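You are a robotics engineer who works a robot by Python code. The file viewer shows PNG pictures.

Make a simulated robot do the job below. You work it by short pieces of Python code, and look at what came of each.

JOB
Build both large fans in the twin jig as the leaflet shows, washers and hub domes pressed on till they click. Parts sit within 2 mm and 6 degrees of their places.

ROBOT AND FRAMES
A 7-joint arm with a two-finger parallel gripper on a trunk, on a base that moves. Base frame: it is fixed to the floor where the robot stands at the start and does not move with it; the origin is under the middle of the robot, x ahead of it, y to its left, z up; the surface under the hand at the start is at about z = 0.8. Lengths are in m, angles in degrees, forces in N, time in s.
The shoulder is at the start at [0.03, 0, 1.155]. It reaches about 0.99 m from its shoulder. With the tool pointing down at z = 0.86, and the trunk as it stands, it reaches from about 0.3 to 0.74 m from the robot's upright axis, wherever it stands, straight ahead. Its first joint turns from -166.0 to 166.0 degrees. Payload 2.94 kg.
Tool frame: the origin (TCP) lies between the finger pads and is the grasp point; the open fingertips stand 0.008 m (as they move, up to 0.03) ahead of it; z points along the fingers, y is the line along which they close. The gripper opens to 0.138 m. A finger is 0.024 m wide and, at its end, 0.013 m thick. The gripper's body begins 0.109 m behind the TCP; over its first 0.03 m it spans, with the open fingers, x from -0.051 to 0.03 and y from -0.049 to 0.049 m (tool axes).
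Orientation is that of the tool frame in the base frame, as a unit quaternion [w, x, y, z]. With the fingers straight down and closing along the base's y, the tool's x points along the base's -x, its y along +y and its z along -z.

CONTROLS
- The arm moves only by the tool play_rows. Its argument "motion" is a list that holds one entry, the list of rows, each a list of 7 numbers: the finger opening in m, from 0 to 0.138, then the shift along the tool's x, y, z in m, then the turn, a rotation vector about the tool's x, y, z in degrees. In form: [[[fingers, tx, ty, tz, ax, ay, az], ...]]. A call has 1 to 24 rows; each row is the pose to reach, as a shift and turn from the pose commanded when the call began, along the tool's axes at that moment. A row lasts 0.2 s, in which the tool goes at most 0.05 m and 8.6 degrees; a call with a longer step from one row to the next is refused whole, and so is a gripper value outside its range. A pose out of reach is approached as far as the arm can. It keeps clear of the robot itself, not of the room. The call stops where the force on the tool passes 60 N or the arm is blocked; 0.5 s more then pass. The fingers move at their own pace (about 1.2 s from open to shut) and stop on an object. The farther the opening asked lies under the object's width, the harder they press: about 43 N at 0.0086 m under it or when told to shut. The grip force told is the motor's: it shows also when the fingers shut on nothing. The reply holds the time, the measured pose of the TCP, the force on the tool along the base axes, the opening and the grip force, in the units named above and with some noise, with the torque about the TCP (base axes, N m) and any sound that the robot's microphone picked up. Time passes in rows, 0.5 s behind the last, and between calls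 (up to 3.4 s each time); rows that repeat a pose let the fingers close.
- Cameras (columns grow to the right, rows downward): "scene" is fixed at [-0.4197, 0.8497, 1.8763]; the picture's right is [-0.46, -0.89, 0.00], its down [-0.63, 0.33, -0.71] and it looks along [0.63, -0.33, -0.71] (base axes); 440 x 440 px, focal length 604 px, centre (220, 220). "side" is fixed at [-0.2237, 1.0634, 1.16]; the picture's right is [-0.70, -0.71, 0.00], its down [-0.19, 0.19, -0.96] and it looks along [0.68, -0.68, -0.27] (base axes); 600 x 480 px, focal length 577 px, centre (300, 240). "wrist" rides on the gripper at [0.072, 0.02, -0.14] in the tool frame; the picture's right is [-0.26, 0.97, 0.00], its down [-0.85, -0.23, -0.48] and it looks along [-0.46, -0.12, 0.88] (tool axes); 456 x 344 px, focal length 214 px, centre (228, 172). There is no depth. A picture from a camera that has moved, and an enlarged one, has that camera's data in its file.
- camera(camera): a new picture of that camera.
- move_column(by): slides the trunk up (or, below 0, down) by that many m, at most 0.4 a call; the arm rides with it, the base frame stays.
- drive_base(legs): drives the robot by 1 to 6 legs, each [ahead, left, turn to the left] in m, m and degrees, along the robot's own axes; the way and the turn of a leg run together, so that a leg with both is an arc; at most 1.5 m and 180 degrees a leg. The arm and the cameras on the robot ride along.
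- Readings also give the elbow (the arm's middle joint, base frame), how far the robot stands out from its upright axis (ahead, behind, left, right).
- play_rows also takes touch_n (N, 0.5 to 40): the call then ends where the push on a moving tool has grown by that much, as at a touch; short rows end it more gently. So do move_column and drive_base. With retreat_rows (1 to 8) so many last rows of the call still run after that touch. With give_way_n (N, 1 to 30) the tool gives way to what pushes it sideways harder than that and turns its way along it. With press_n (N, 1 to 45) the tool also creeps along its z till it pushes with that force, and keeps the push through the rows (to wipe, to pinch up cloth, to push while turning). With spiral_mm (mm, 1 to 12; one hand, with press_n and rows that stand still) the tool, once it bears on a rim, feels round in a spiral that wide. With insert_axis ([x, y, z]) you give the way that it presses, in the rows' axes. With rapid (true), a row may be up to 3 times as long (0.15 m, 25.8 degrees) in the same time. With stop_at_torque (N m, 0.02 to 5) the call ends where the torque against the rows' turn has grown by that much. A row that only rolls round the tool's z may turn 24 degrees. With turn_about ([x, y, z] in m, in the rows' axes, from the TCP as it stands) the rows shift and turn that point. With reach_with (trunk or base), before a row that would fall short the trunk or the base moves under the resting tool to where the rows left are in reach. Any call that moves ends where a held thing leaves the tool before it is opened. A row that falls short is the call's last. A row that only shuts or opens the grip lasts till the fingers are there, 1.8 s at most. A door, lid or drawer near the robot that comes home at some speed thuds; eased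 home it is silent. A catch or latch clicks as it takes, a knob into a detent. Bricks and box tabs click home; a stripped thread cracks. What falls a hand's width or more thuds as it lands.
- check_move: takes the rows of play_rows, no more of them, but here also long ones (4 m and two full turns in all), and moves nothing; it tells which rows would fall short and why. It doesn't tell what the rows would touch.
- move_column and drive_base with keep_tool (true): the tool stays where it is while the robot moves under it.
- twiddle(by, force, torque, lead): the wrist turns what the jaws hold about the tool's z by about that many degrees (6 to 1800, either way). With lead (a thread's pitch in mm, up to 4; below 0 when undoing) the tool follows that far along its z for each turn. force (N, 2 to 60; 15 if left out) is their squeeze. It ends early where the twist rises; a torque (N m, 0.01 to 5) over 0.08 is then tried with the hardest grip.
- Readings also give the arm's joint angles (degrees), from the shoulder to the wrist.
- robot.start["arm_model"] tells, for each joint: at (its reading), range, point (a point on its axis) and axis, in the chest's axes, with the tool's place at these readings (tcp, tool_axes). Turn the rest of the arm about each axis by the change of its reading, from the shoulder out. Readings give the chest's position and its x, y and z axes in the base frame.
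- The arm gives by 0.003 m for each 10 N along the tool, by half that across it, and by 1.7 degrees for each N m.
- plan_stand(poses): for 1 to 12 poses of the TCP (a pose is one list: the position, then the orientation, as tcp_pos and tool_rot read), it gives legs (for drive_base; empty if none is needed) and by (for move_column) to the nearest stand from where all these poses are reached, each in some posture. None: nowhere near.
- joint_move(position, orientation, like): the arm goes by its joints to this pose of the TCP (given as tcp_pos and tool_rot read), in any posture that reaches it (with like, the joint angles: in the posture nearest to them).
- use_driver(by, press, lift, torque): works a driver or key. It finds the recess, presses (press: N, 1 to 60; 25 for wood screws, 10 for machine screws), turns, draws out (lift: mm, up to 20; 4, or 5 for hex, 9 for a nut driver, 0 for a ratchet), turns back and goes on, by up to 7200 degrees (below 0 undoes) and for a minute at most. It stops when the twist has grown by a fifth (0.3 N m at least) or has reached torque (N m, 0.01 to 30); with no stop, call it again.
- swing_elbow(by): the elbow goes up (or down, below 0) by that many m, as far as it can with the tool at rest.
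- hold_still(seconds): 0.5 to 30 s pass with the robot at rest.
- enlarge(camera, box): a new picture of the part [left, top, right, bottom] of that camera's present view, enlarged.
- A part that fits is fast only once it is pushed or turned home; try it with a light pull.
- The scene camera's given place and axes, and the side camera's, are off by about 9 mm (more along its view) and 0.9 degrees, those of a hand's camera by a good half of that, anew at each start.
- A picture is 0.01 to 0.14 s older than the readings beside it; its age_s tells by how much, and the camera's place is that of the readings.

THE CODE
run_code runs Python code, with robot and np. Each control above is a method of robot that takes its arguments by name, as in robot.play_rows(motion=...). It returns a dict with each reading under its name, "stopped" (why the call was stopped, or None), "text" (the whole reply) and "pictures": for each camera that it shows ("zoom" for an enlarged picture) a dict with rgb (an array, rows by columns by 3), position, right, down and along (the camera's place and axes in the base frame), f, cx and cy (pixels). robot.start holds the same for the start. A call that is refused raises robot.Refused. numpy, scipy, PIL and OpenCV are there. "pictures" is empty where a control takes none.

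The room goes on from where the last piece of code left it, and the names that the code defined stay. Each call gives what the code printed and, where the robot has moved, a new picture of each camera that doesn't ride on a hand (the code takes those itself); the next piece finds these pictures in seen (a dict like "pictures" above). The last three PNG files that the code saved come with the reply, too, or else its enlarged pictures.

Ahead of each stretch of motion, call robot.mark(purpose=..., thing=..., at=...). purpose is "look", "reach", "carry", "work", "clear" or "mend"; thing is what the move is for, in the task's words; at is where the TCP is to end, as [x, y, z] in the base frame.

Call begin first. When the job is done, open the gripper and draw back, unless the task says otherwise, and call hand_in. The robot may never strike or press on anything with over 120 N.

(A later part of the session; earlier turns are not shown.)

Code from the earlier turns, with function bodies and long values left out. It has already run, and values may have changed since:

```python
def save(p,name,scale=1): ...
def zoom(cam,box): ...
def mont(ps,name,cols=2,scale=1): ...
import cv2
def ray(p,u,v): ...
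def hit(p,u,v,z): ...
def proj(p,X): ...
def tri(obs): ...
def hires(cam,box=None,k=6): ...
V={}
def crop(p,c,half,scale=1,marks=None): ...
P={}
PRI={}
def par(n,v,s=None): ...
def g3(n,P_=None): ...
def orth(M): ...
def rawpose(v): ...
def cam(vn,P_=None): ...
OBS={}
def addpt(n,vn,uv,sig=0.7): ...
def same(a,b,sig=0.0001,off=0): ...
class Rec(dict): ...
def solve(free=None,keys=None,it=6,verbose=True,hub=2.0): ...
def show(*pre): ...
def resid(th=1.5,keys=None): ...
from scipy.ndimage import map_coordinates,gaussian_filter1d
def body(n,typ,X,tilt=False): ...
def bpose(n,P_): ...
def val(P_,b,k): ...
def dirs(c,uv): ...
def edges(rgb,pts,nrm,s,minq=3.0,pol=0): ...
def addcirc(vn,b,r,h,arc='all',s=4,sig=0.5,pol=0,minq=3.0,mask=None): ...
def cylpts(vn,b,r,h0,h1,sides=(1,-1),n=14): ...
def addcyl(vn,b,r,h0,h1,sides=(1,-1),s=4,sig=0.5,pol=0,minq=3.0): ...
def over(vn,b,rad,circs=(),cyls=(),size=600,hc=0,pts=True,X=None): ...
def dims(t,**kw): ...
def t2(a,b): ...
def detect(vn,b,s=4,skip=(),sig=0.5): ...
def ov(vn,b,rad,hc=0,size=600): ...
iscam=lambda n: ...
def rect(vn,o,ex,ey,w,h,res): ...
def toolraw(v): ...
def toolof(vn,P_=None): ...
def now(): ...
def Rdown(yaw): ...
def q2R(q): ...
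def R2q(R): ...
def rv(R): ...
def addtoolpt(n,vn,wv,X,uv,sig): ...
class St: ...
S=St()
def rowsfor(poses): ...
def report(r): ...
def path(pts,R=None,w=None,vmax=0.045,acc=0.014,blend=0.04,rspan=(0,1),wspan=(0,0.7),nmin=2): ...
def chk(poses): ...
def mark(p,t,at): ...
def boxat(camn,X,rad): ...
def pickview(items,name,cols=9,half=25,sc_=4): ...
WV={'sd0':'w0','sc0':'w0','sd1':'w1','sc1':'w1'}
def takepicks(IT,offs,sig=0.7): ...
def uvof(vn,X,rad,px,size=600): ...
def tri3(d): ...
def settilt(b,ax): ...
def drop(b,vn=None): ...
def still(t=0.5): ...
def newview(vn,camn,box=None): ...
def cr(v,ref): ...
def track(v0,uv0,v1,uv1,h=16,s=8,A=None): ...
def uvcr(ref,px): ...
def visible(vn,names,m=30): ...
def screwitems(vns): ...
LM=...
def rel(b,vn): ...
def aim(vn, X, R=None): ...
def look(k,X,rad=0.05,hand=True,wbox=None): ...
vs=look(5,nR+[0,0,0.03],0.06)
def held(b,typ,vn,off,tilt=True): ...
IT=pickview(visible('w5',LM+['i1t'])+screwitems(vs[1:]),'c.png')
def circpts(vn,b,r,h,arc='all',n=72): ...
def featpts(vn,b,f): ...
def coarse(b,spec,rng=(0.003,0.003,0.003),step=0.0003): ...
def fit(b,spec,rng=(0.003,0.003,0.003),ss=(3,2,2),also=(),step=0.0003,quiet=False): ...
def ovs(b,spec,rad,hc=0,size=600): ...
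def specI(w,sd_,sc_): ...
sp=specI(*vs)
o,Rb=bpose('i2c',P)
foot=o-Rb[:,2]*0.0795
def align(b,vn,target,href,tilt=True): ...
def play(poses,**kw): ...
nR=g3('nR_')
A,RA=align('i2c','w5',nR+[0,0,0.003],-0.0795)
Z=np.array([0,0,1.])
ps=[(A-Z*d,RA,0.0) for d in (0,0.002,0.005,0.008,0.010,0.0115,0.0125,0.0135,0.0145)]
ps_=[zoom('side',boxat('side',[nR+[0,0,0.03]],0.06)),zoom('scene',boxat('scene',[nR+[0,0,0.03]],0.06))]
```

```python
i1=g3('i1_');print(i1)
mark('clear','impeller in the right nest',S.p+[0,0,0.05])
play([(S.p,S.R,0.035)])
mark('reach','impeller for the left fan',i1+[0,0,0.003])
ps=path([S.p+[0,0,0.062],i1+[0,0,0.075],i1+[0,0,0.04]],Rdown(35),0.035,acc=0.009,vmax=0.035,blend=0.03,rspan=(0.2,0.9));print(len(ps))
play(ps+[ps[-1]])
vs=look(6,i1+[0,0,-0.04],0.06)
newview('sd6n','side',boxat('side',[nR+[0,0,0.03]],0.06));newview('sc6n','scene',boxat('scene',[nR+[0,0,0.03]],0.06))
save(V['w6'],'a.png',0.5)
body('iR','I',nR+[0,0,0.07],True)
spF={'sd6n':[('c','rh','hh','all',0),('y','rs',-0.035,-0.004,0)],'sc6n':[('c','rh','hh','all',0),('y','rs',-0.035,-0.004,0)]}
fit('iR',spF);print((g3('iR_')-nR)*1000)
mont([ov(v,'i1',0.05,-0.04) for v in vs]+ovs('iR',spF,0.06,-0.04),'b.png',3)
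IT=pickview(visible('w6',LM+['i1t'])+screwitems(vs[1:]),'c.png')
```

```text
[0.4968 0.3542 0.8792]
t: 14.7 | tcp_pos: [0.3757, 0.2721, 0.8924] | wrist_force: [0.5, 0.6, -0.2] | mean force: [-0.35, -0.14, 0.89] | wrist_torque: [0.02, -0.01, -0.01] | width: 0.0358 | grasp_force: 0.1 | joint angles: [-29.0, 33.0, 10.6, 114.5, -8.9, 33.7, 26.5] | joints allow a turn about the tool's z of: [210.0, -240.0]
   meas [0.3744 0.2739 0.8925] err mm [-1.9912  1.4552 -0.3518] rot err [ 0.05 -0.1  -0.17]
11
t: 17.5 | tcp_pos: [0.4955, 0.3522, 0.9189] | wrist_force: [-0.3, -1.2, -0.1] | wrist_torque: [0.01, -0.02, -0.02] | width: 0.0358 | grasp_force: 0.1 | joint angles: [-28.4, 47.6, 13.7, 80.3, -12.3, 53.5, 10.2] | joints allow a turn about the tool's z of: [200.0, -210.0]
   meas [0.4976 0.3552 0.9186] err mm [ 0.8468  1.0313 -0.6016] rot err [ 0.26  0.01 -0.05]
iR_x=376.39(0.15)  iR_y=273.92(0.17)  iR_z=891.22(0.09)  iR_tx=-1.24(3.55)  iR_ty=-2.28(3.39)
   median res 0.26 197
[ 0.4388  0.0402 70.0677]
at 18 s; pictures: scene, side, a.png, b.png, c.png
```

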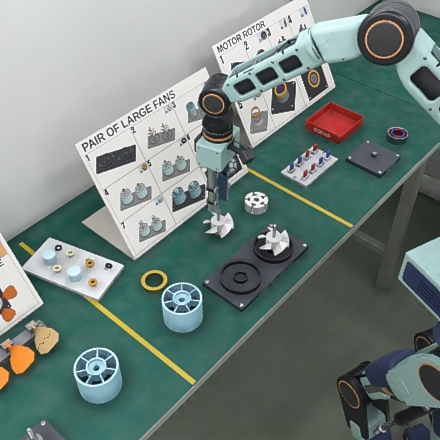

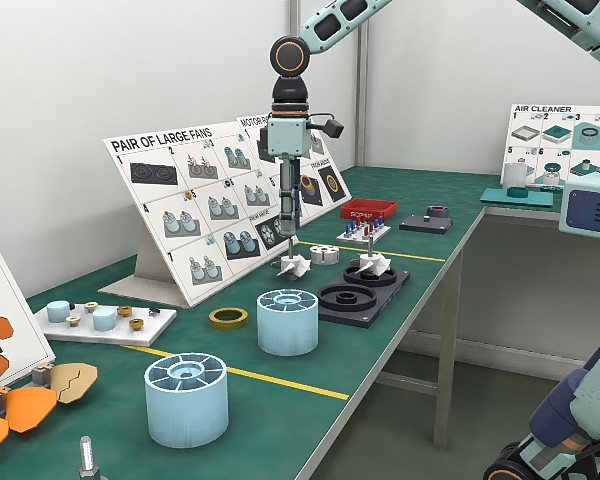

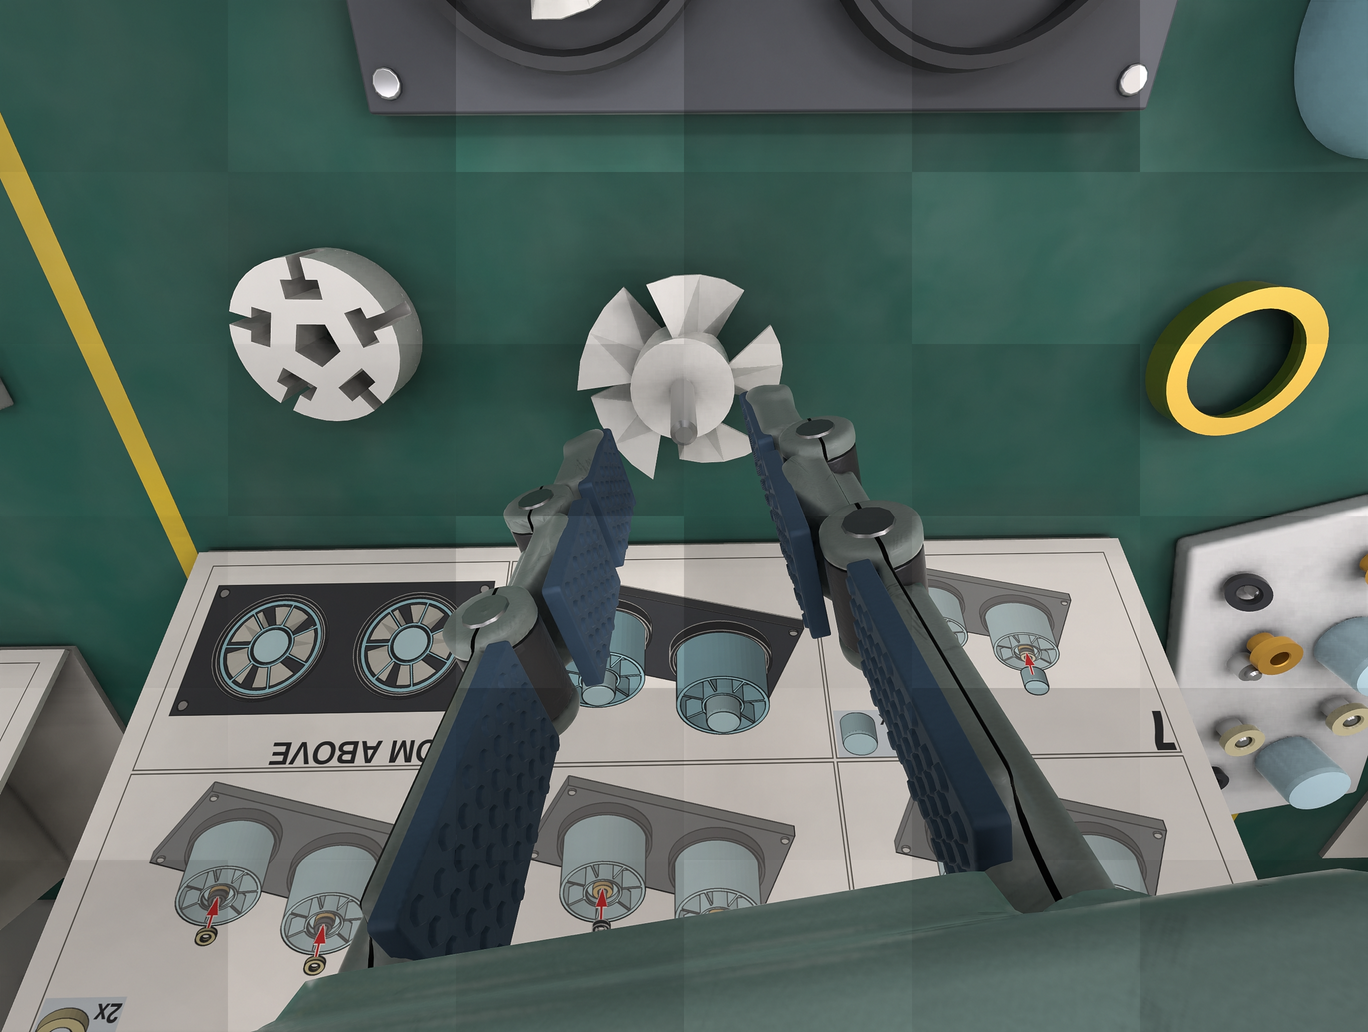

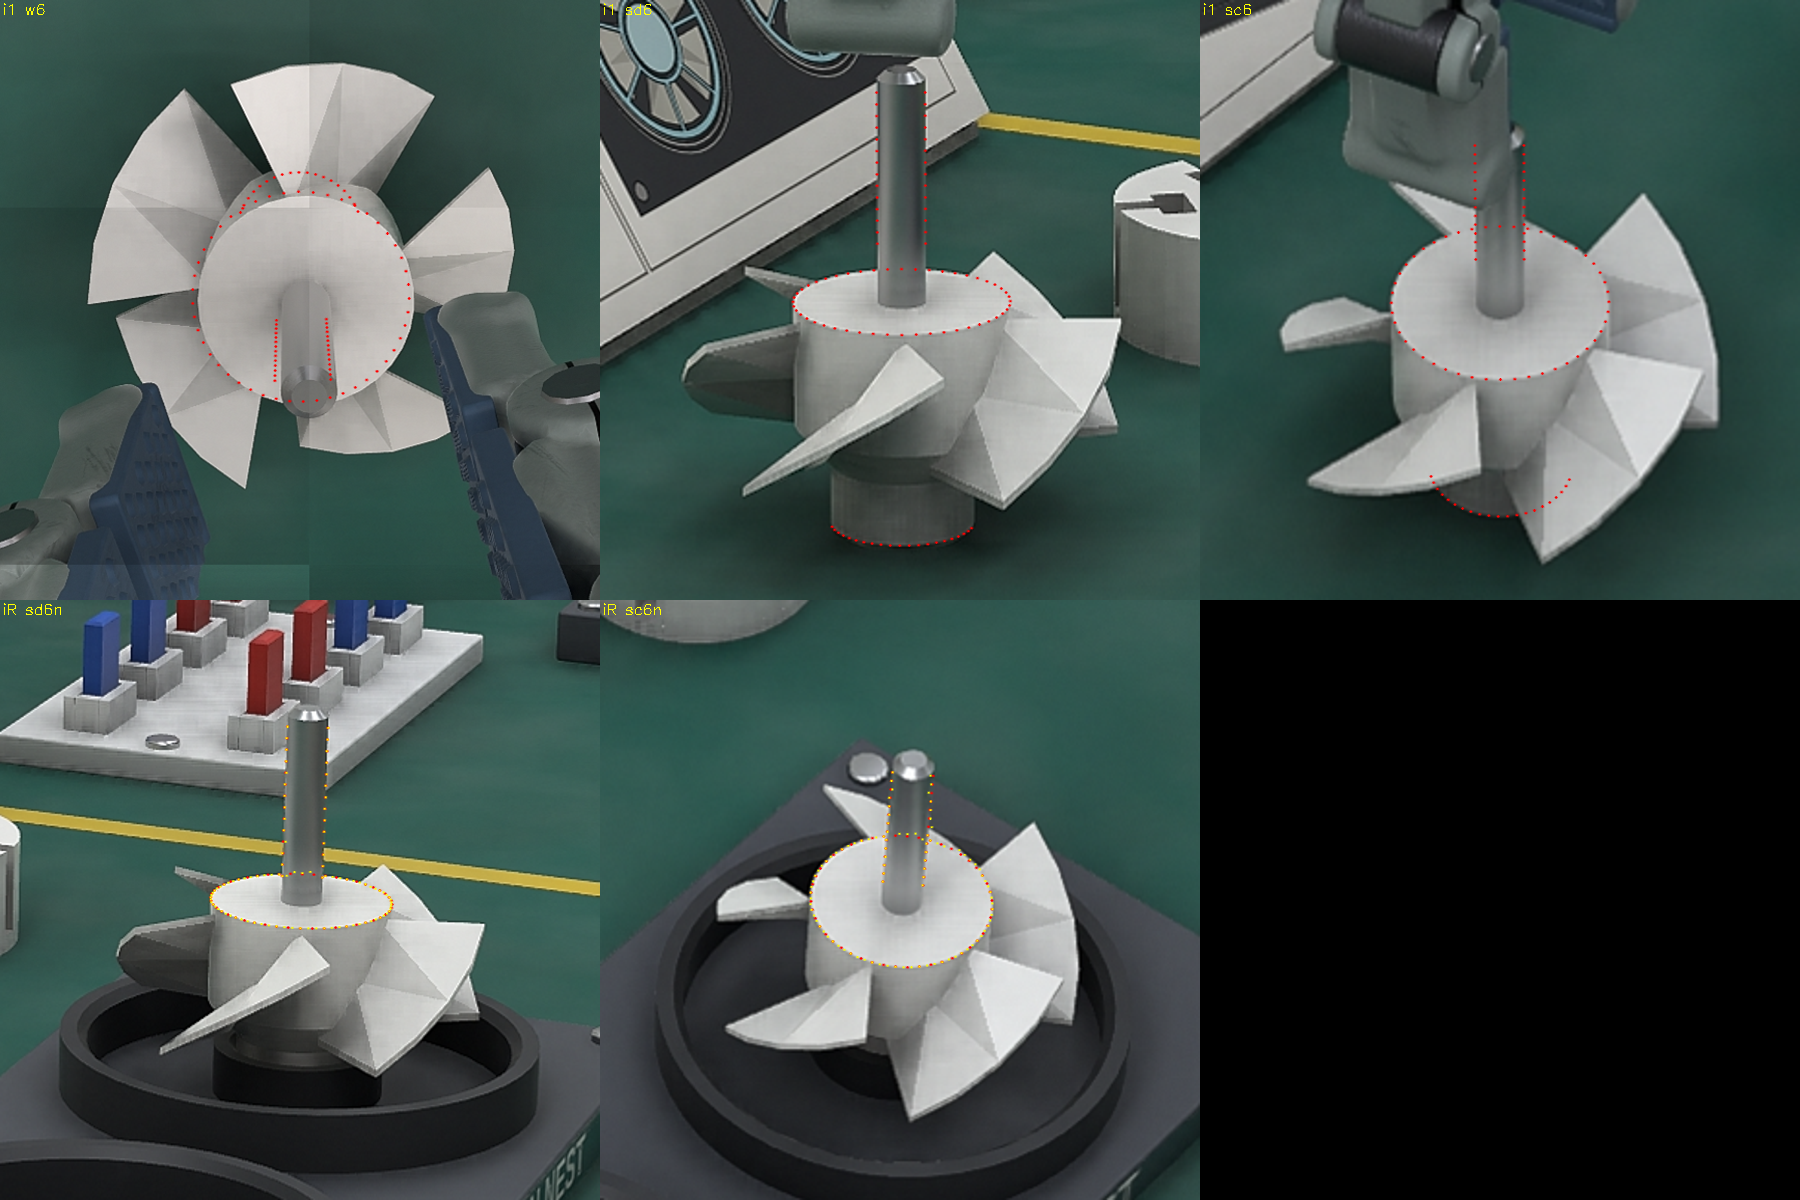

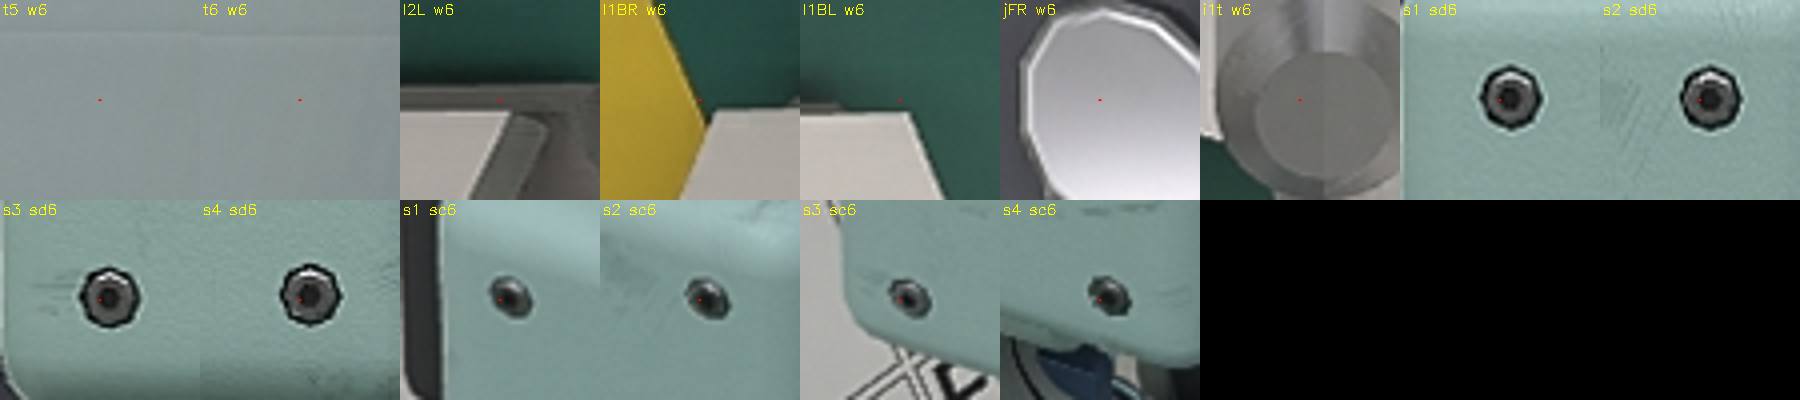

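```python
takepicks(IT,[None,None,(11,11),(15,11),(8,13),None,(20,15),(11,-2),(11,-2),(10,-3),(11,-5),(10,-2),(9,-1),(10,-1),(9,-3)])
solve(free=lambda n:n.startswith('w6'))
for s in(3,2):
    addcirc('w6','i1','rh','hh','all',s);solve()
def cmderr(vn):
    p,R=toolof(vn);print(vn,'fit - cmd',(p-S.p)*1000,np.round(rv(R@S.R.T),2))
show('w6','wrist');cmderr('w6');print(rel('i1','w6'))
i1=g3('i1_');nL=g3('nL_')
G,Rg=aim('w6',i1+Z*0.003,Rdown(35))
ps=path([G],Rg,0.028,acc=0.008,vmax=0.012,rspan=(0,0.5))
r=play(ps+[(G,Rg,0.0),(G,Rg,0.0)])
assert 0.005<r['width']<0.01
T=nL+[0,0,0.005+0.083]
mark('carry','impeller into the left nest',nL+[0,0,0.073])
ps=path([S.p+[0,0,0.07],T+[0,0,0.04],T],Rdown(28),0.0,vmax=0.03,acc=0.008,blend=0.03,rspan=(0.2,0.8));print(len(ps))
play(ps+[ps[-1]])
vs=look(7,nL+[0,0,0.03],0.06)
def fitview(vn,spec,rng=0.003):
    # place the wrist view against bodies whose places are known
    b=list(spec)[0];o=g3(b+'_');pr={a:PRI[b+'_'+a] for a in 'xyz'}
    d=coarse(b,{vn:spec[b]},(rng,rng,0),0.0002)
    for a,x,e in zip('xyz',o,d): P[b+'_'+a]=x;PRI[b+'_'+a]=pr[a];P[vn+'_d'+a]-=e
    for s in(4,3,2):
        for b,fs in spec.items():
            for f in fs:
                if f[0]=='c': addcirc(vn,b,f[1],f[2],f[3],s,pol=f[4],minq=2)
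                else: addcyl(vn,b,f[1],f[2],f[3],s=s,pol=f[4])
        solve(free=lambda n:n.startswith(vn+'_'),verbose=False)
def autoscrews(vns):
    for n,vn,uv in screwitems(vns):
        ref='sd6' if vn.startswith('sd') else 'sc6'
        def J(v):
            p,R=toolof(WV[v]);X=p+R@g3(n+'_');c=cam(v);u=proj(c,X)
            return u,np.stack([proj(c,X+R[:,0]*1e-3)-u,proj(c,X+R[:,2]*1e-3)-u],1),R[:,1]@(c['position']-X)/np.linalg.norm(c['position']-X)
        u0,J0,_=J(ref);u1,J1,fac=J(vn)
        if fac<0.3: continue
        u,q=track(ref,u0,vn,u1,h=9 if ref=='sd6' else 7,s=9,A=J0@np.linalg.inv(J1))
        if q>0.8: addtoolpt(n,vn,WV[vn],n,u,0.6)
    solve(free=lambda n:n.startswith(WV[vns[0]]+'_'),verbose=False) if any(k[0]=='tp' and k[2] in vns for k in OBS) else None
    print('screws',sum(k[0]=='tp' and k[2] in vns for k in OBS))
NF=[('c','ro','ho','near',-1),('c','ro','hp','near',1),('c','ri','hi','far',1)]
autoscrews(vs[1:]);cmderr('w7')
held('i1c','I','w7',[0,0,0.003]);sp=specI(*vs);fit('i1c',sp);print(rel('i1c','w7'))
o,Rb=bpose('i1c',P);foot=o-Rb[:,2]*0.0795;print('foot - socket',(foot-g3('nL_'))*1000)
mont(ovs('i1c',sp,0.05,-0.05)+[ov('w7','nL',0.06),ov('w7','nR',0.08),ov('w7','h1',0.1)],'a.png',3)
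ps=[zoom('scene',[20,220,130,330]),zoom('side',[30,270,180,370])]
mont(ps,'b.png',2,1.5)
```

```text
rms 0.46026237248400115 n 6 step 3.685665486288709e-07
rms 0.452213914275204 n 196 step 9.165600556060469e-07
rms 0.4508468583673844 n 196 step 1.6919185979948295e-06
w6_dx=-0.12(0.45)  w6_rx=-0.71(0.84)  w6_dy=-0.44(0.46)  w6_ry=1.18(0.87)  w6_dz=0.18(0.30)  w6_rz=0.34(0.97)
wrist_dx=-1.32(0.46)  wrist_rx=-17.99(0.94)  wrist_dy=0.26(0.46)  wrist_ry=6.55(1.01)  wrist_dz=4.83(0.62)  wrist_rz=6.29(1.24)  wrist_f=0.02(0.45)
w6 fit - cmd [ 0.5561  0.5134 -0.5277] [ 0.22  0.08 -0.03]
(array([0.0006, 0.0002, 0.0395]), array([-0.0011,  0.0039, -1.    ]))
t: 19.7 | tcp_pos: [0.4961, 0.354, 0.8831] | wrist_force: [-1.4, -0.5, 0.0] | mean force: [0.18, -0.07, -0.13] | wrist_torque: [0.01, -0.03, 0.01] | width: 0.0079 | grasp_force: 42.6 | joint angles: [-29.3, 50.9, 12.7, 80.9, -13.2, 49.5, 11.1] | joints allow a turn about the tool's z of: [200.0, -210.0]
   meas [0.4968 0.3538 0.8824] err mm [ 0.6702 -0.3414 -0.2737] rot err [ 0.19 -0.21 -0.09]
13
t: 22.8 | tcp_pos: [0.3345, 0.3869, 0.9088] | wrist_force: [0.6, 0.1, -1.1] | wrist_torque: [-0.03, 0.0, 0.0] | width: 0.0079 | grasp_force: 42.8 | joint angles: [-42.1, 36.6, 12.4, 103.5, -11.1, 41.1, 32.4] | joints allow a turn about the tool's z of: [190.0, -240.0]
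   meas [0.3347 0.3868 0.9082] err mm [-0.0744 -0.3558 -0.8418] rot err [ 0.04  0.07 -0.01]
screws 8
w7 fit - cmd [0.2277 0.4088 0.1095] [0.07 0.05 0.01]
i1c_x=334.59(0.08)  i1c_y=388.14(0.09)  i1c_z=906.76(0.05)  i1c_tx=-8.94(1.97)  i1c_ty=-4.65(1.78)
   median res 0.47 234
(array([0.0001, 0.0008, 0.0024]), array([ 0.0001,  0.0115, -0.9999]))
foot - socket [0.1439 0.3227 6.202 ]
at 23 s; pictures: scene, side, a.png, b.png
```

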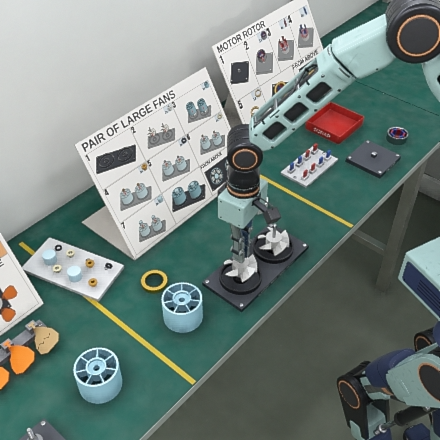

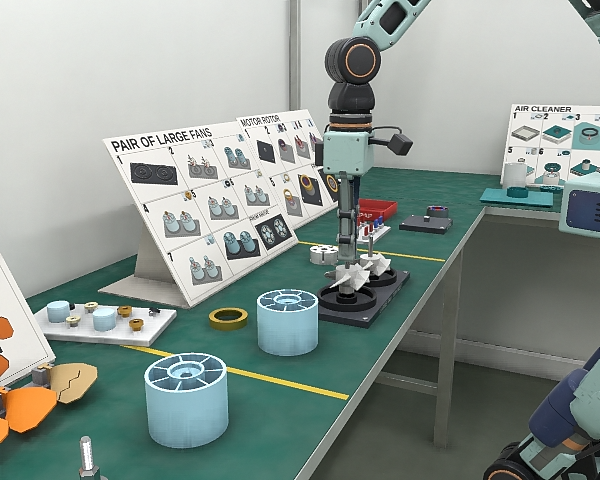

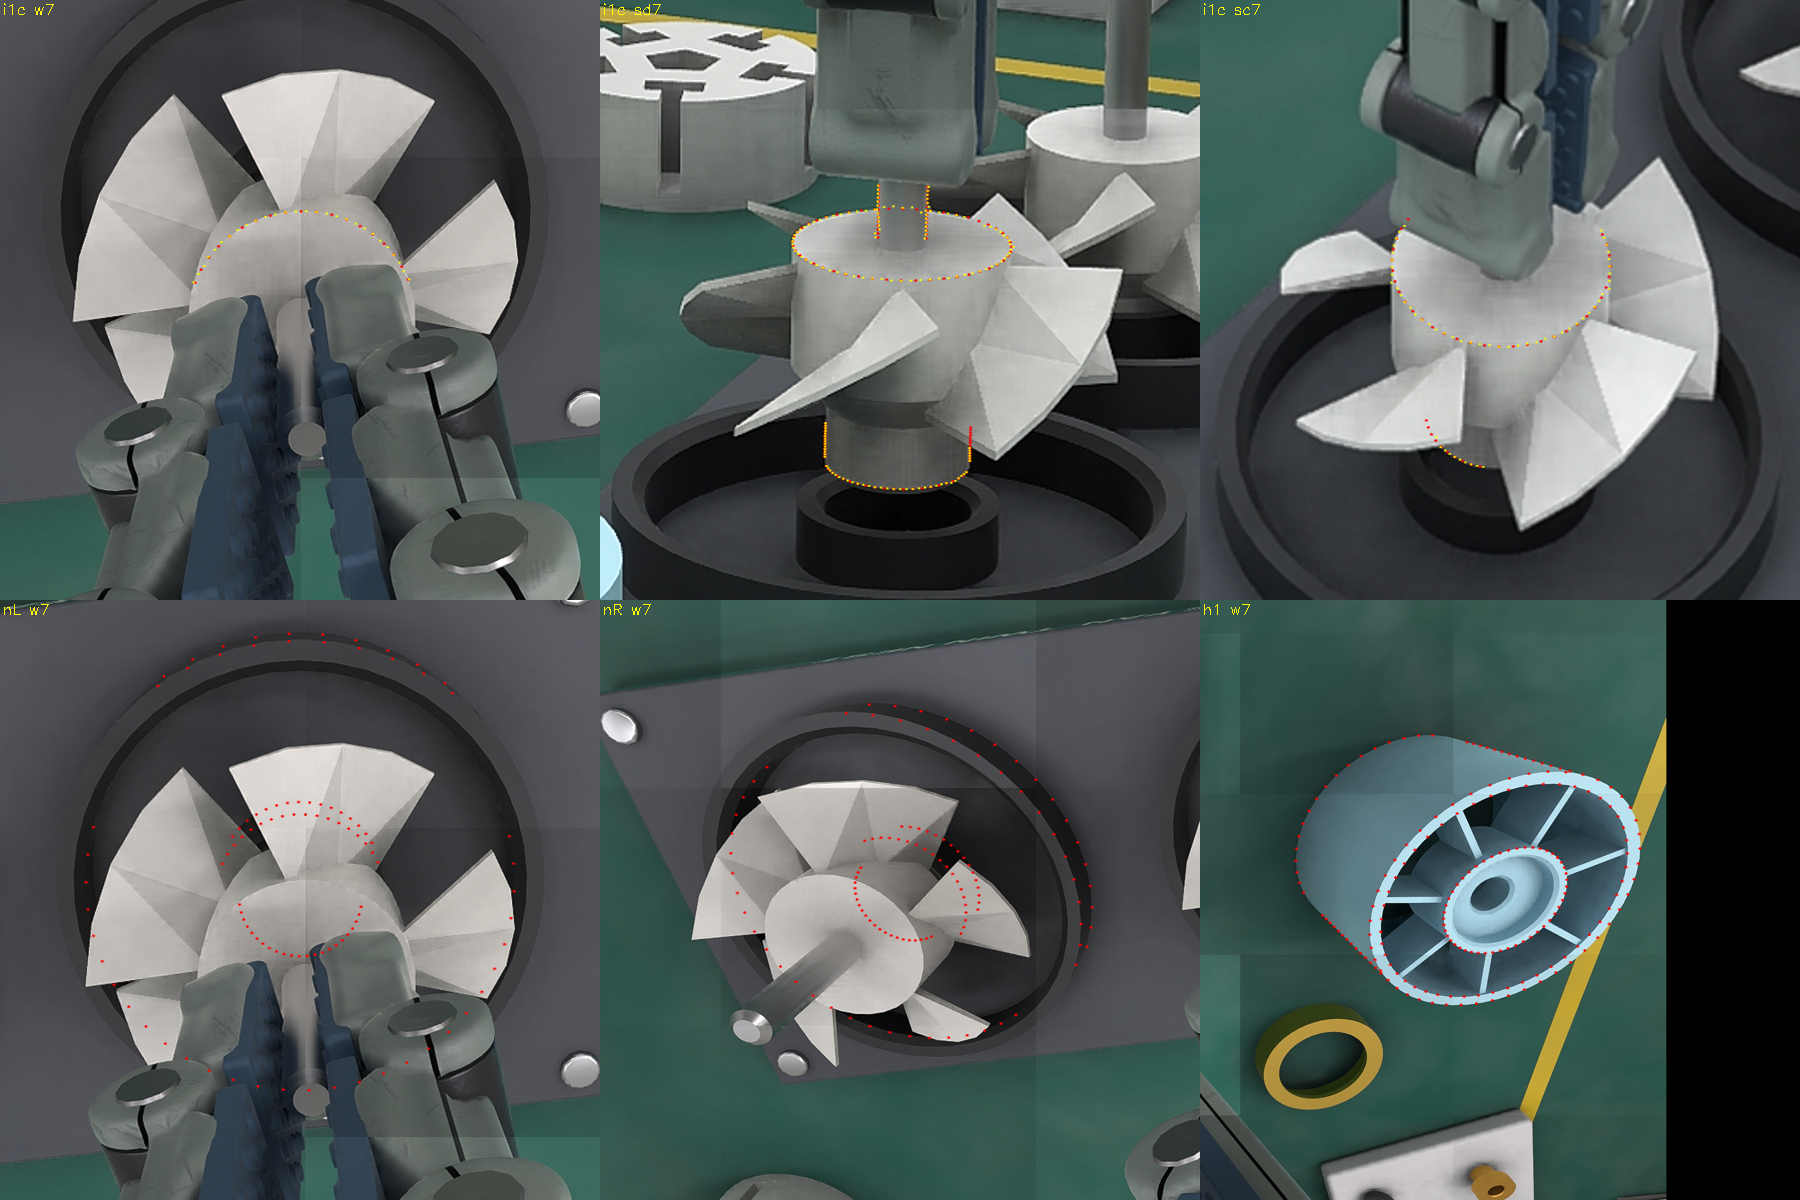

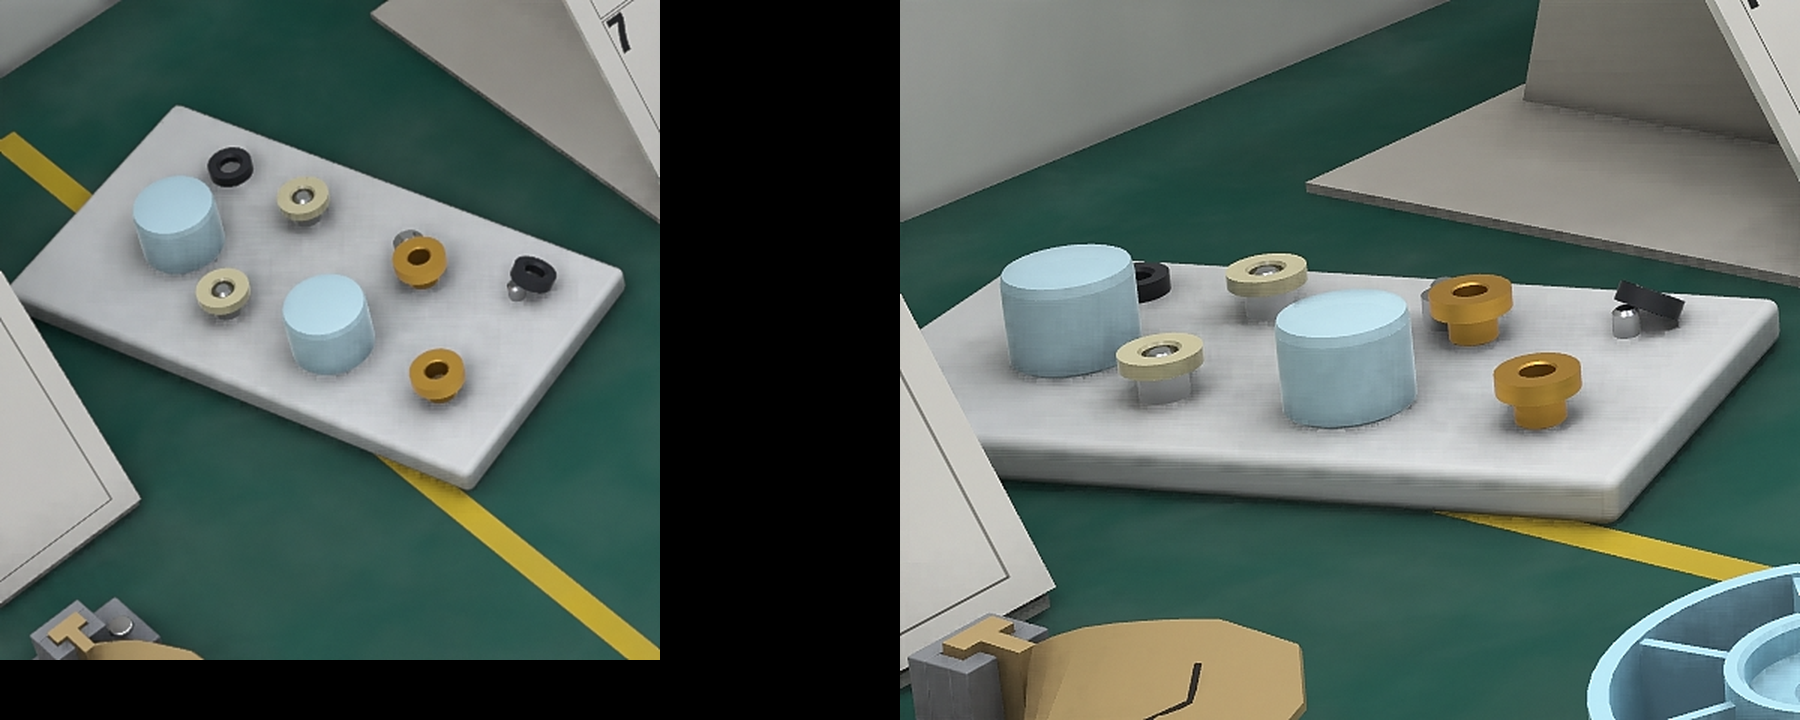

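```python
HF=[('c','ro',0,'all',-1),('c','ri',0,'all',1),('c','ro','hb','near',-1),('c','rho','hh','all',-1)]
fitview('w7',{'h1':HF,'nR':NF[:2]},0.001);solve();cmderr('w7')
fit('i1c',sp,None)
nL=g3('nL_');A,RA=align('i1c','w7',nL+[0,0,0.003],-0.0795)
ps=[(A-Z*d,RA,0.0) for d in (-0.001,0.002,0.005,0.008,0.010,0.0115,0.0125,0.0135,0.014)]
r=play(ps,touch_n=4)
print('went down',(toolof('w7')[0]-S.mp)[2])
assert (toolof('w7')[0]-S.mp)[2]>0.0135
h1=g3('h1_')
mark('clear','impeller in the left nest',S.p+[0,0,0.05])
play([(S.p,S.R,0.035)])
mark('reach','housing for the right fan',h1)
ps=path([S.p+[0,0,0.06],h1+[0,0,0.08],h1+[0,0,0.035]],Rdown(40),0.108,acc=0.009,vmax=0.035,blend=0.03,rspan=(0.2,0.9));print(len(ps))
play(ps+[ps[-1]])
vs=look(8,h1+[0,0,-0.03],0.07)
newview('sd8n','side',boxat('side',[nL+[0,0,0.03]],0.06));newview('sc8n','scene',boxat('scene',[nL+[0,0,0.03]],0.06))
autoscrews(vs[1:]);cmderr('w8')
body('iL','I',nL+[0,0,0.07],True)
spF={v:[('c','rh','hh','all',0),('y','rs',-0.035,-0.004,0)] for v in('sd8n','sc8n')}
fit('iL',spF);print((g3('iL_')-nL)*1000)
save(V['w8'],'a.png',0.5)
mont([ov(v,'h1',0.06,-0.01) for v in vs]+ovs('iL',spF,0.06,-0.04),'b.png',3)
```

```text
rms 0.4566581774223128 n 207 step 1.4414409256311175e-06
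w7 fit - cmd [ 0.2571  0.232  -0.087 ] [0.08 0.02 0.08]
i1c_x=334.73(0.08)  i1c_y=387.88(0.09)  i1c_z=906.59(0.05)  i1c_tx=-8.71(1.96)  i1c_ty=-2.04(1.77)
   median res 0.29 234
t: 25.2 | tcp_pos: [0.3335, 0.3848, 0.8955] | wrist_force: [0.3, 0.9, 0.0] | wrist_torque: [0.01, -0.09, -0.02] | width: 0.0079 | grasp_force: 42.8 | joint angles: [-41.9, 38.0, 12.3, 104.4, -11.3, 38.3, 32.3] | joints allow a turn about the tool's z of: [200.0, -240.0] | stopped in row 9: the force on the tool changed by as much as was asked; the commanded pose now lies on the row's line, as far along as the tool got
   meas [0.3353 0.3849 0.8936] err mm [ 0.4944 -1.215   1.7436] rot err [ 0.23 -0.05  0.07]
   stopped: stopped in row 9: the force on the tool changed by as much as was asked; the commanded pose now lies on the row's line, as far along as the tool got
went down 0.015332953916255665
t: 26.1 | tcp_pos: [0.3335, 0.385, 0.8942] | wrist_force: [-0.2, 0.1, 0.0] | mean force: [0.57, -0.13, 0.31] | wrist_torque: [-0.01, 0.02, -0.04] | width: 0.0356 | grasp_force: 0.1 | joint angles: [-41.8, 37.9, 12.3, 104.6, -11.2, 38.2, 32.3] | joints allow a turn about the tool's z of: [200.0, -240.0]
   meas [0.3329 0.3843 0.8938] err mm [-1.917  -1.7974 -0.7144] rot err [0.19 0.08 0.1 ]
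11
t: 28.6 | tcp_pos: [0.3086, 0.5434, 0.8959] | wrist_force: [0.5, 0.2, -0.2] | wrist_torque: [-0.01, 0.03, 0.05] | width: 0.1077 | grasp_force: 0.1 | joint angles: [-54.4, 53.8, 14.6, 72.7, -14.4, 55.5, 31.5] | joints allow a turn about the tool's z of: [180.0, -230.0]
   meas [0.3086 0.5422 0.8952] err mm [-1.5084 -1.3468 -2.8549] rot err [-0.32 -0.04 -0.06]
screws 4
w8 fit - cmd [-0.8093  0.6969 -2.9041] [-0.31 -0.04 -0.05]
iL_x=334.22(0.15)  iL_y=386.99(0.14)  iL_z=891.09(0.09)  iL_tx=0.76(3.18)  iL_ty=-1.08(3.22)
   median res 0.21 196
[-0.5235  0.1232 70.161 ]
at 29 s; pictures: scene, side, a.png, b.png
```

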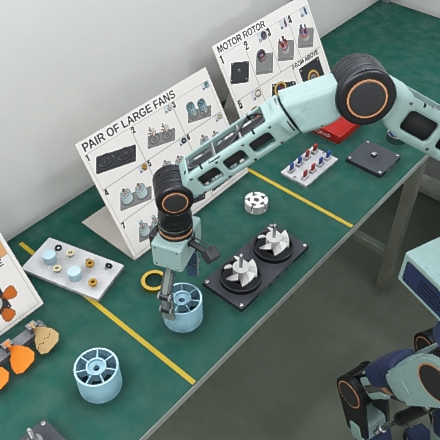

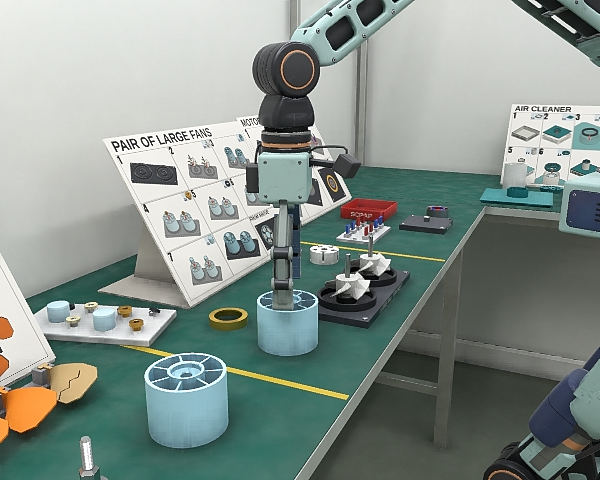

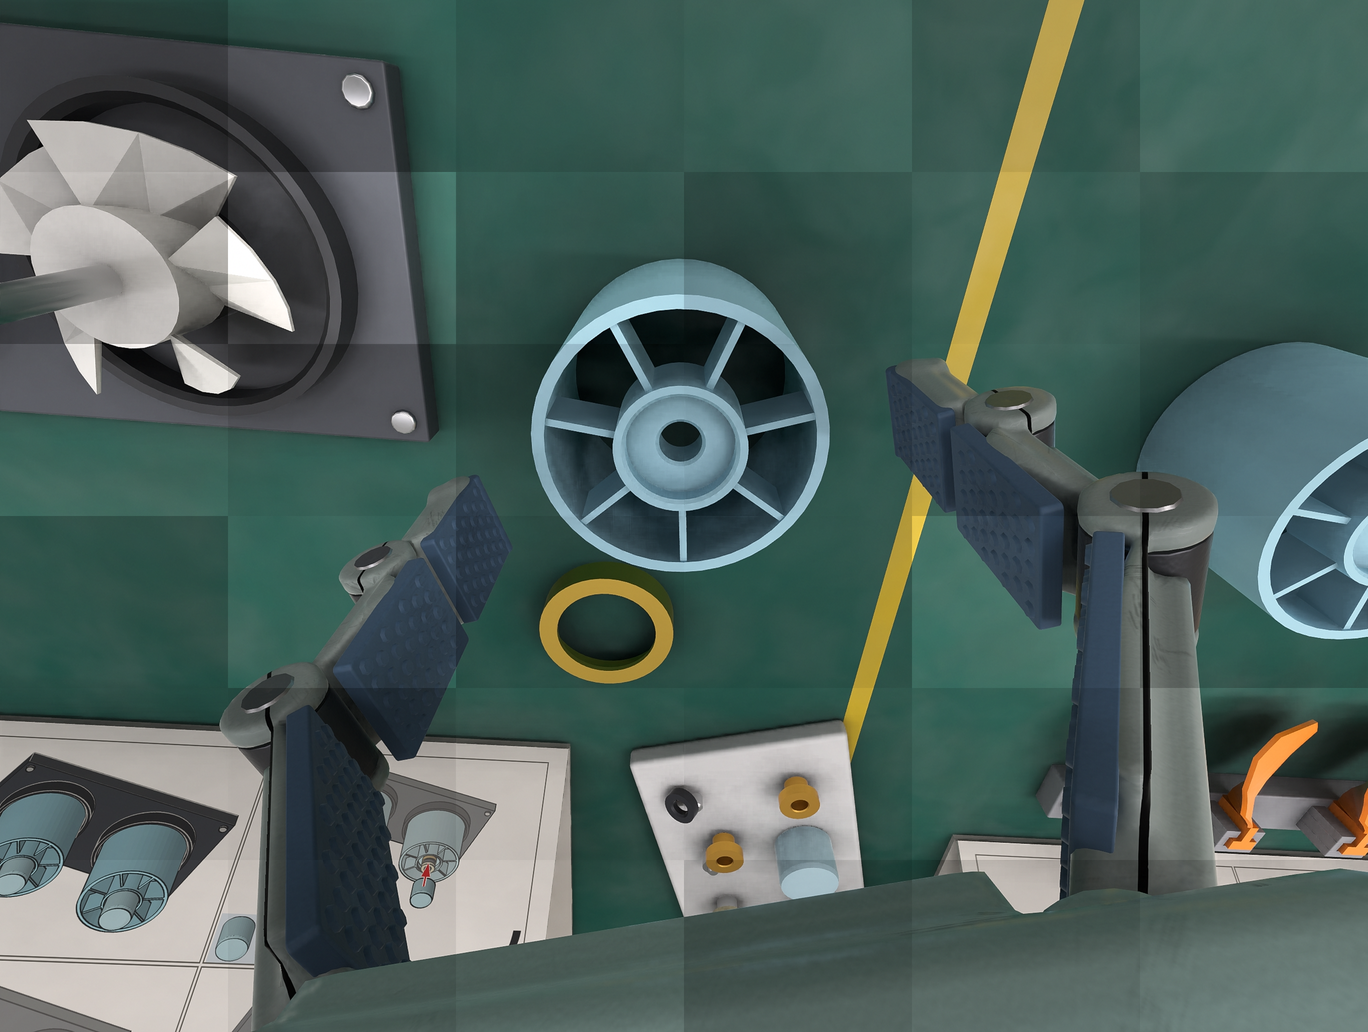

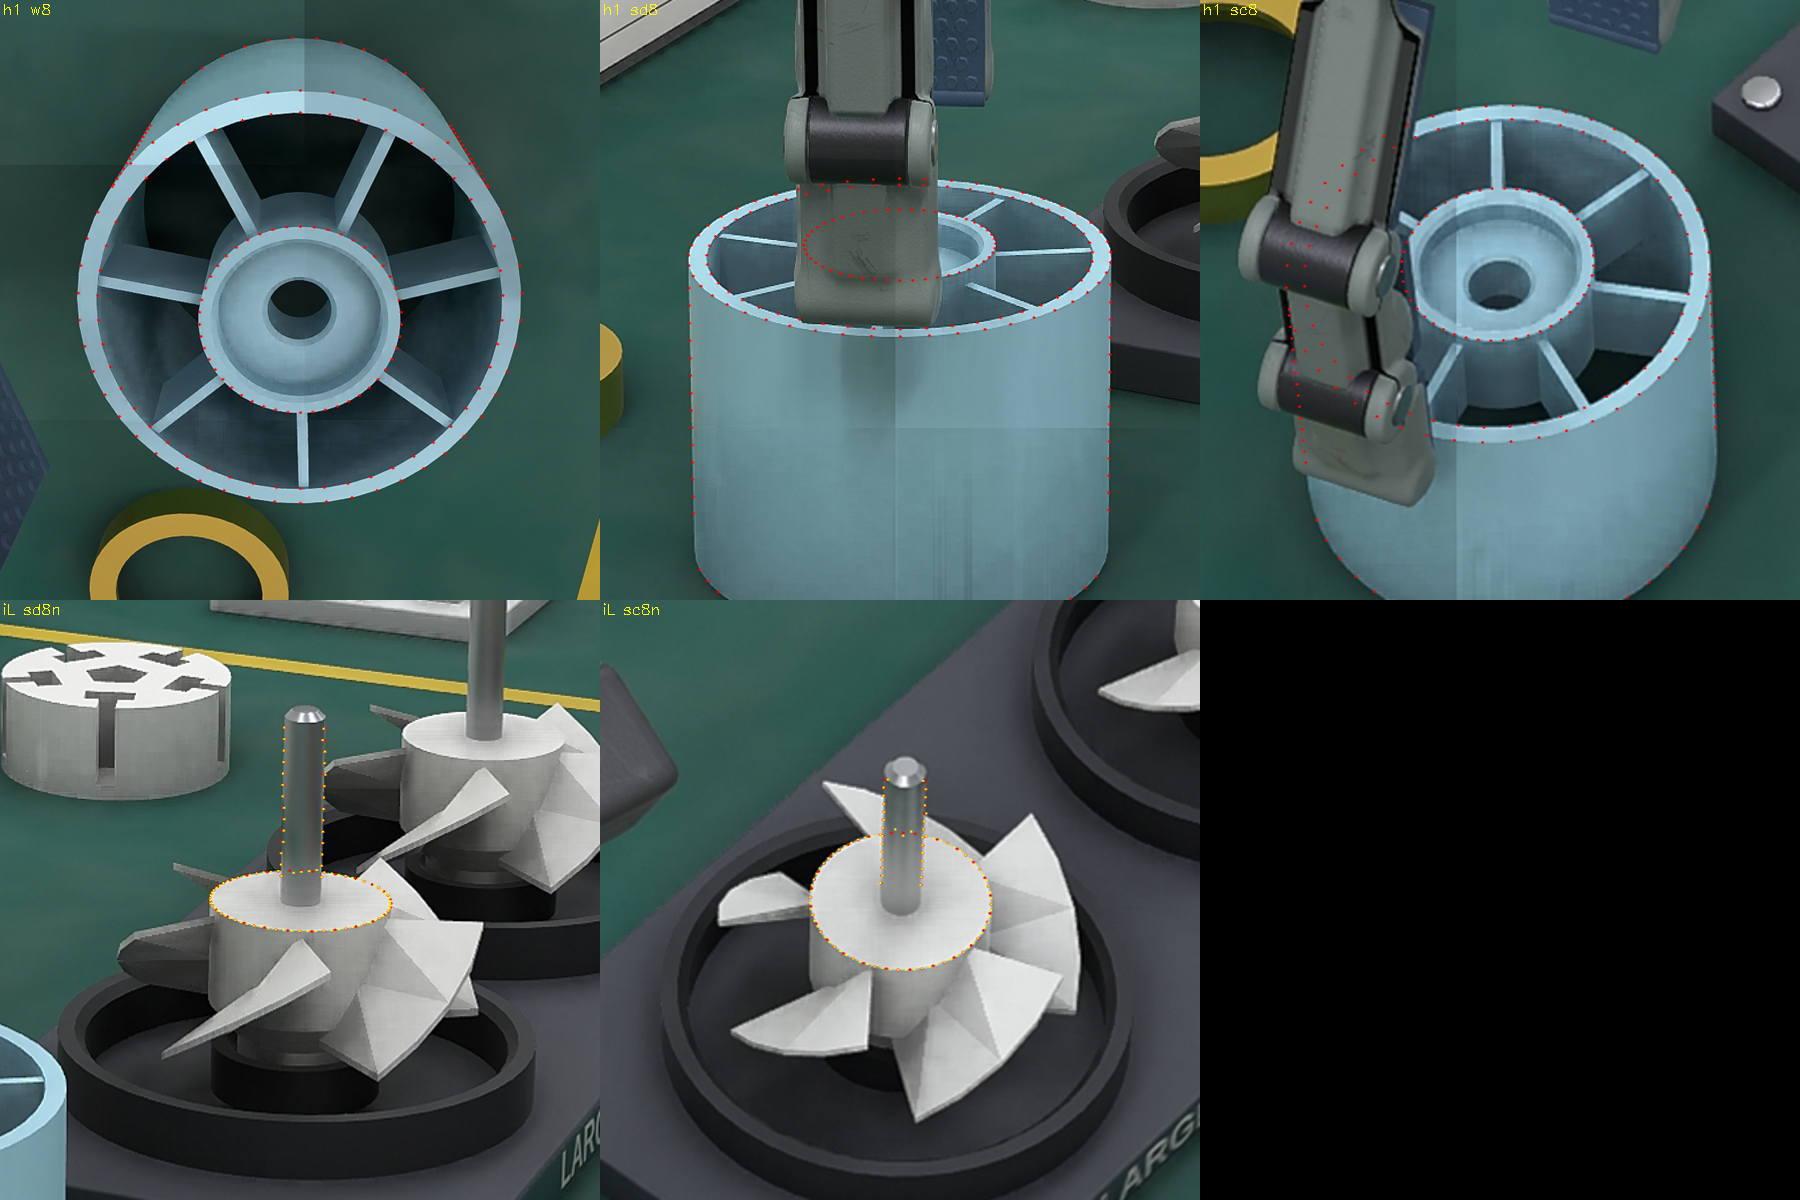

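```python
def sync(vn): S.p=toolof(vn)[0].copy()
fitview('w8',{'h1':HF,'nL':NF[:2],'h2':HF[:3]},0.001);addcirc('w8','iL','rh','hh','all',3);addcirc('w7','iR','rh','hh','all',3);addcyl('w7','iR','rs',-0.03,-0.004,s=3);solve();cmderr('w8');print(rel('h1','w8'))
show('wrist','iL','iR','nL','nR')
sync('w8');h1=g3('h1_');nR=g3('nR_')
G,Rg=aim('w8',h1,Rdown(40))
ps=path([G],Rg,0.10,acc=0.008,vmax=0.012,rspan=(0,0.5))
r=play(ps+[(G,Rg,0.078),(G,Rg,0.078)])
assert 0.08<r['width']<0.086
T=np.array([nR[0],nR[1],0.858+0.063])
mark('carry','housing over the right impeller',nR+[0,0,0.053])
ps=path([S.p+[0,0,0.125],T+[0,0,0.068],T],Rdown(46.3),0.078,vmax=0.035,acc=0.008,blend=0.035,rspan=(0.2,0.8));print(len(ps))
play(ps+[ps[-1]])
vs=look(9,nR+[0,0,0.04],0.075)
autoscrews(vs[1:]);cmderr('w9')
def specH(w,sd_,sc_): return {w:[('c','ro',0,'all',-1),('c','ri',0,'all',1),('c','rho','hh','all',-1),('c','ro','hb','near',-1)],**{v:[('c','ro',0,'all',0),('c','ro','hb','near',0),('y','ro',-0.055,-0.006,0)] for v in(sd_,sc_)}}
held('h1c','H','w9',[0,0,0]);sp=specH(*vs);fit('h1c',sp);print(rel('h1c','w9'))
o,Rb=bpose('h1c',P);print('foot - nest',(o-Rb[:,2]*0.063-g3('nR_'))*1000)
mont(ovs('h1c',sp,0.07,-0.03),'a.png',3);save(V['w9'],'b.png',0.5)
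```

```text
rms 0.4578021017242579 n 218 step 5.539367210974498e-07
w8 fit - cmd [-1.1996  0.0036 -2.7753] [-0.28 -0.02 -0.04]
(array([-0.0004, -0.0013,  0.0322]), array([ 0.0029, -0.0039, -1.    ]))
wrist_dx=-1.60(0.43)  wrist_rx=-18.30(0.75)  wrist_dy=0.29(0.45)  wrist_ry=7.42(0.82)  wrist_dz=5.11(0.60)  wrist_rz=5.20(1.01)  wrist_f=-0.03(0.41)
iL_x=334.32(0.60)  iL_y=386.23(0.53)  iL_z=891.07(0.62)  iL_tx=0.77(2.28)  iL_ty=-0.29(2.37)
iR_x=376.31(0.56)  iR_y=273.50(0.49)  iR_z=891.05(0.62)  iR_tx=-0.39(2.39)  iR_ty=-1.63(2.58)
nL_x=334.76(0.59)  nL_y=386.17(0.53)  nL_z=821.01(0.62)
nR_x=375.88(0.55)  nR_y=273.48(0.48)  nR_z=821.00(0.62)
t: 31.0 | tcp_pos: [0.311, 0.5438, 0.8658] | wrist_force: [0.3, -0.2, 0.8] | mean force: [-0.29, -0.25, 0.36] | wrist_torque: [0.05, -0.05, 0.02] | width: 0.0829 | grasp_force: 21.4 | joint angles: [-54.6, 56.3, 14.0, 73.4, -14.9, 51.9, 31.7] | joints allow a turn about the tool's z of: [180.0, -230.0]
   meas [0.3099 0.5414 0.8644] err mm [-0.1195 -1.2462  1.3922] rot err [-0.11 -0.15 -0.07]
18
t: 34.9 | tcp_pos: [0.3762, 0.274, 0.9236] | wrist_force: [0.5, -0.4, -0.8] | wrist_torque: [0.03, -0.01, -0.01] | width: 0.0829 | grasp_force: 20.5 | joint angles: [-26.5, 29.5, 14.3, 114.1, -11.6, 37.9, 1.9] | joints allow a turn about the tool's z of: [230.0, -220.0]
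   meas [0.3753 0.2735 0.923 ] err mm [-0.5432  0.0703  1.9885] rot err [-0.13  0.02 -0.01]
screws 8
w9 fit - cmd [0.5586 0.046  1.6765] [-0.14  0.03 -0.05]
h1c_x=376.30(0.02)  h1c_y=273.82(0.02)  h1c_z=920.93(0.03)  h1c_tx=-10.72(0.74)  h1c_ty=6.01(0.63)
   median res 0.36 476
(array([-0.0001,  0.0003,  0.0017]), array([-0.0098,  0.0018, -1.    ]))
foot - nest [ 0.0483 -0.3273 36.9314]
at 35 s; pictures: scene, side, a.png, b.png
```

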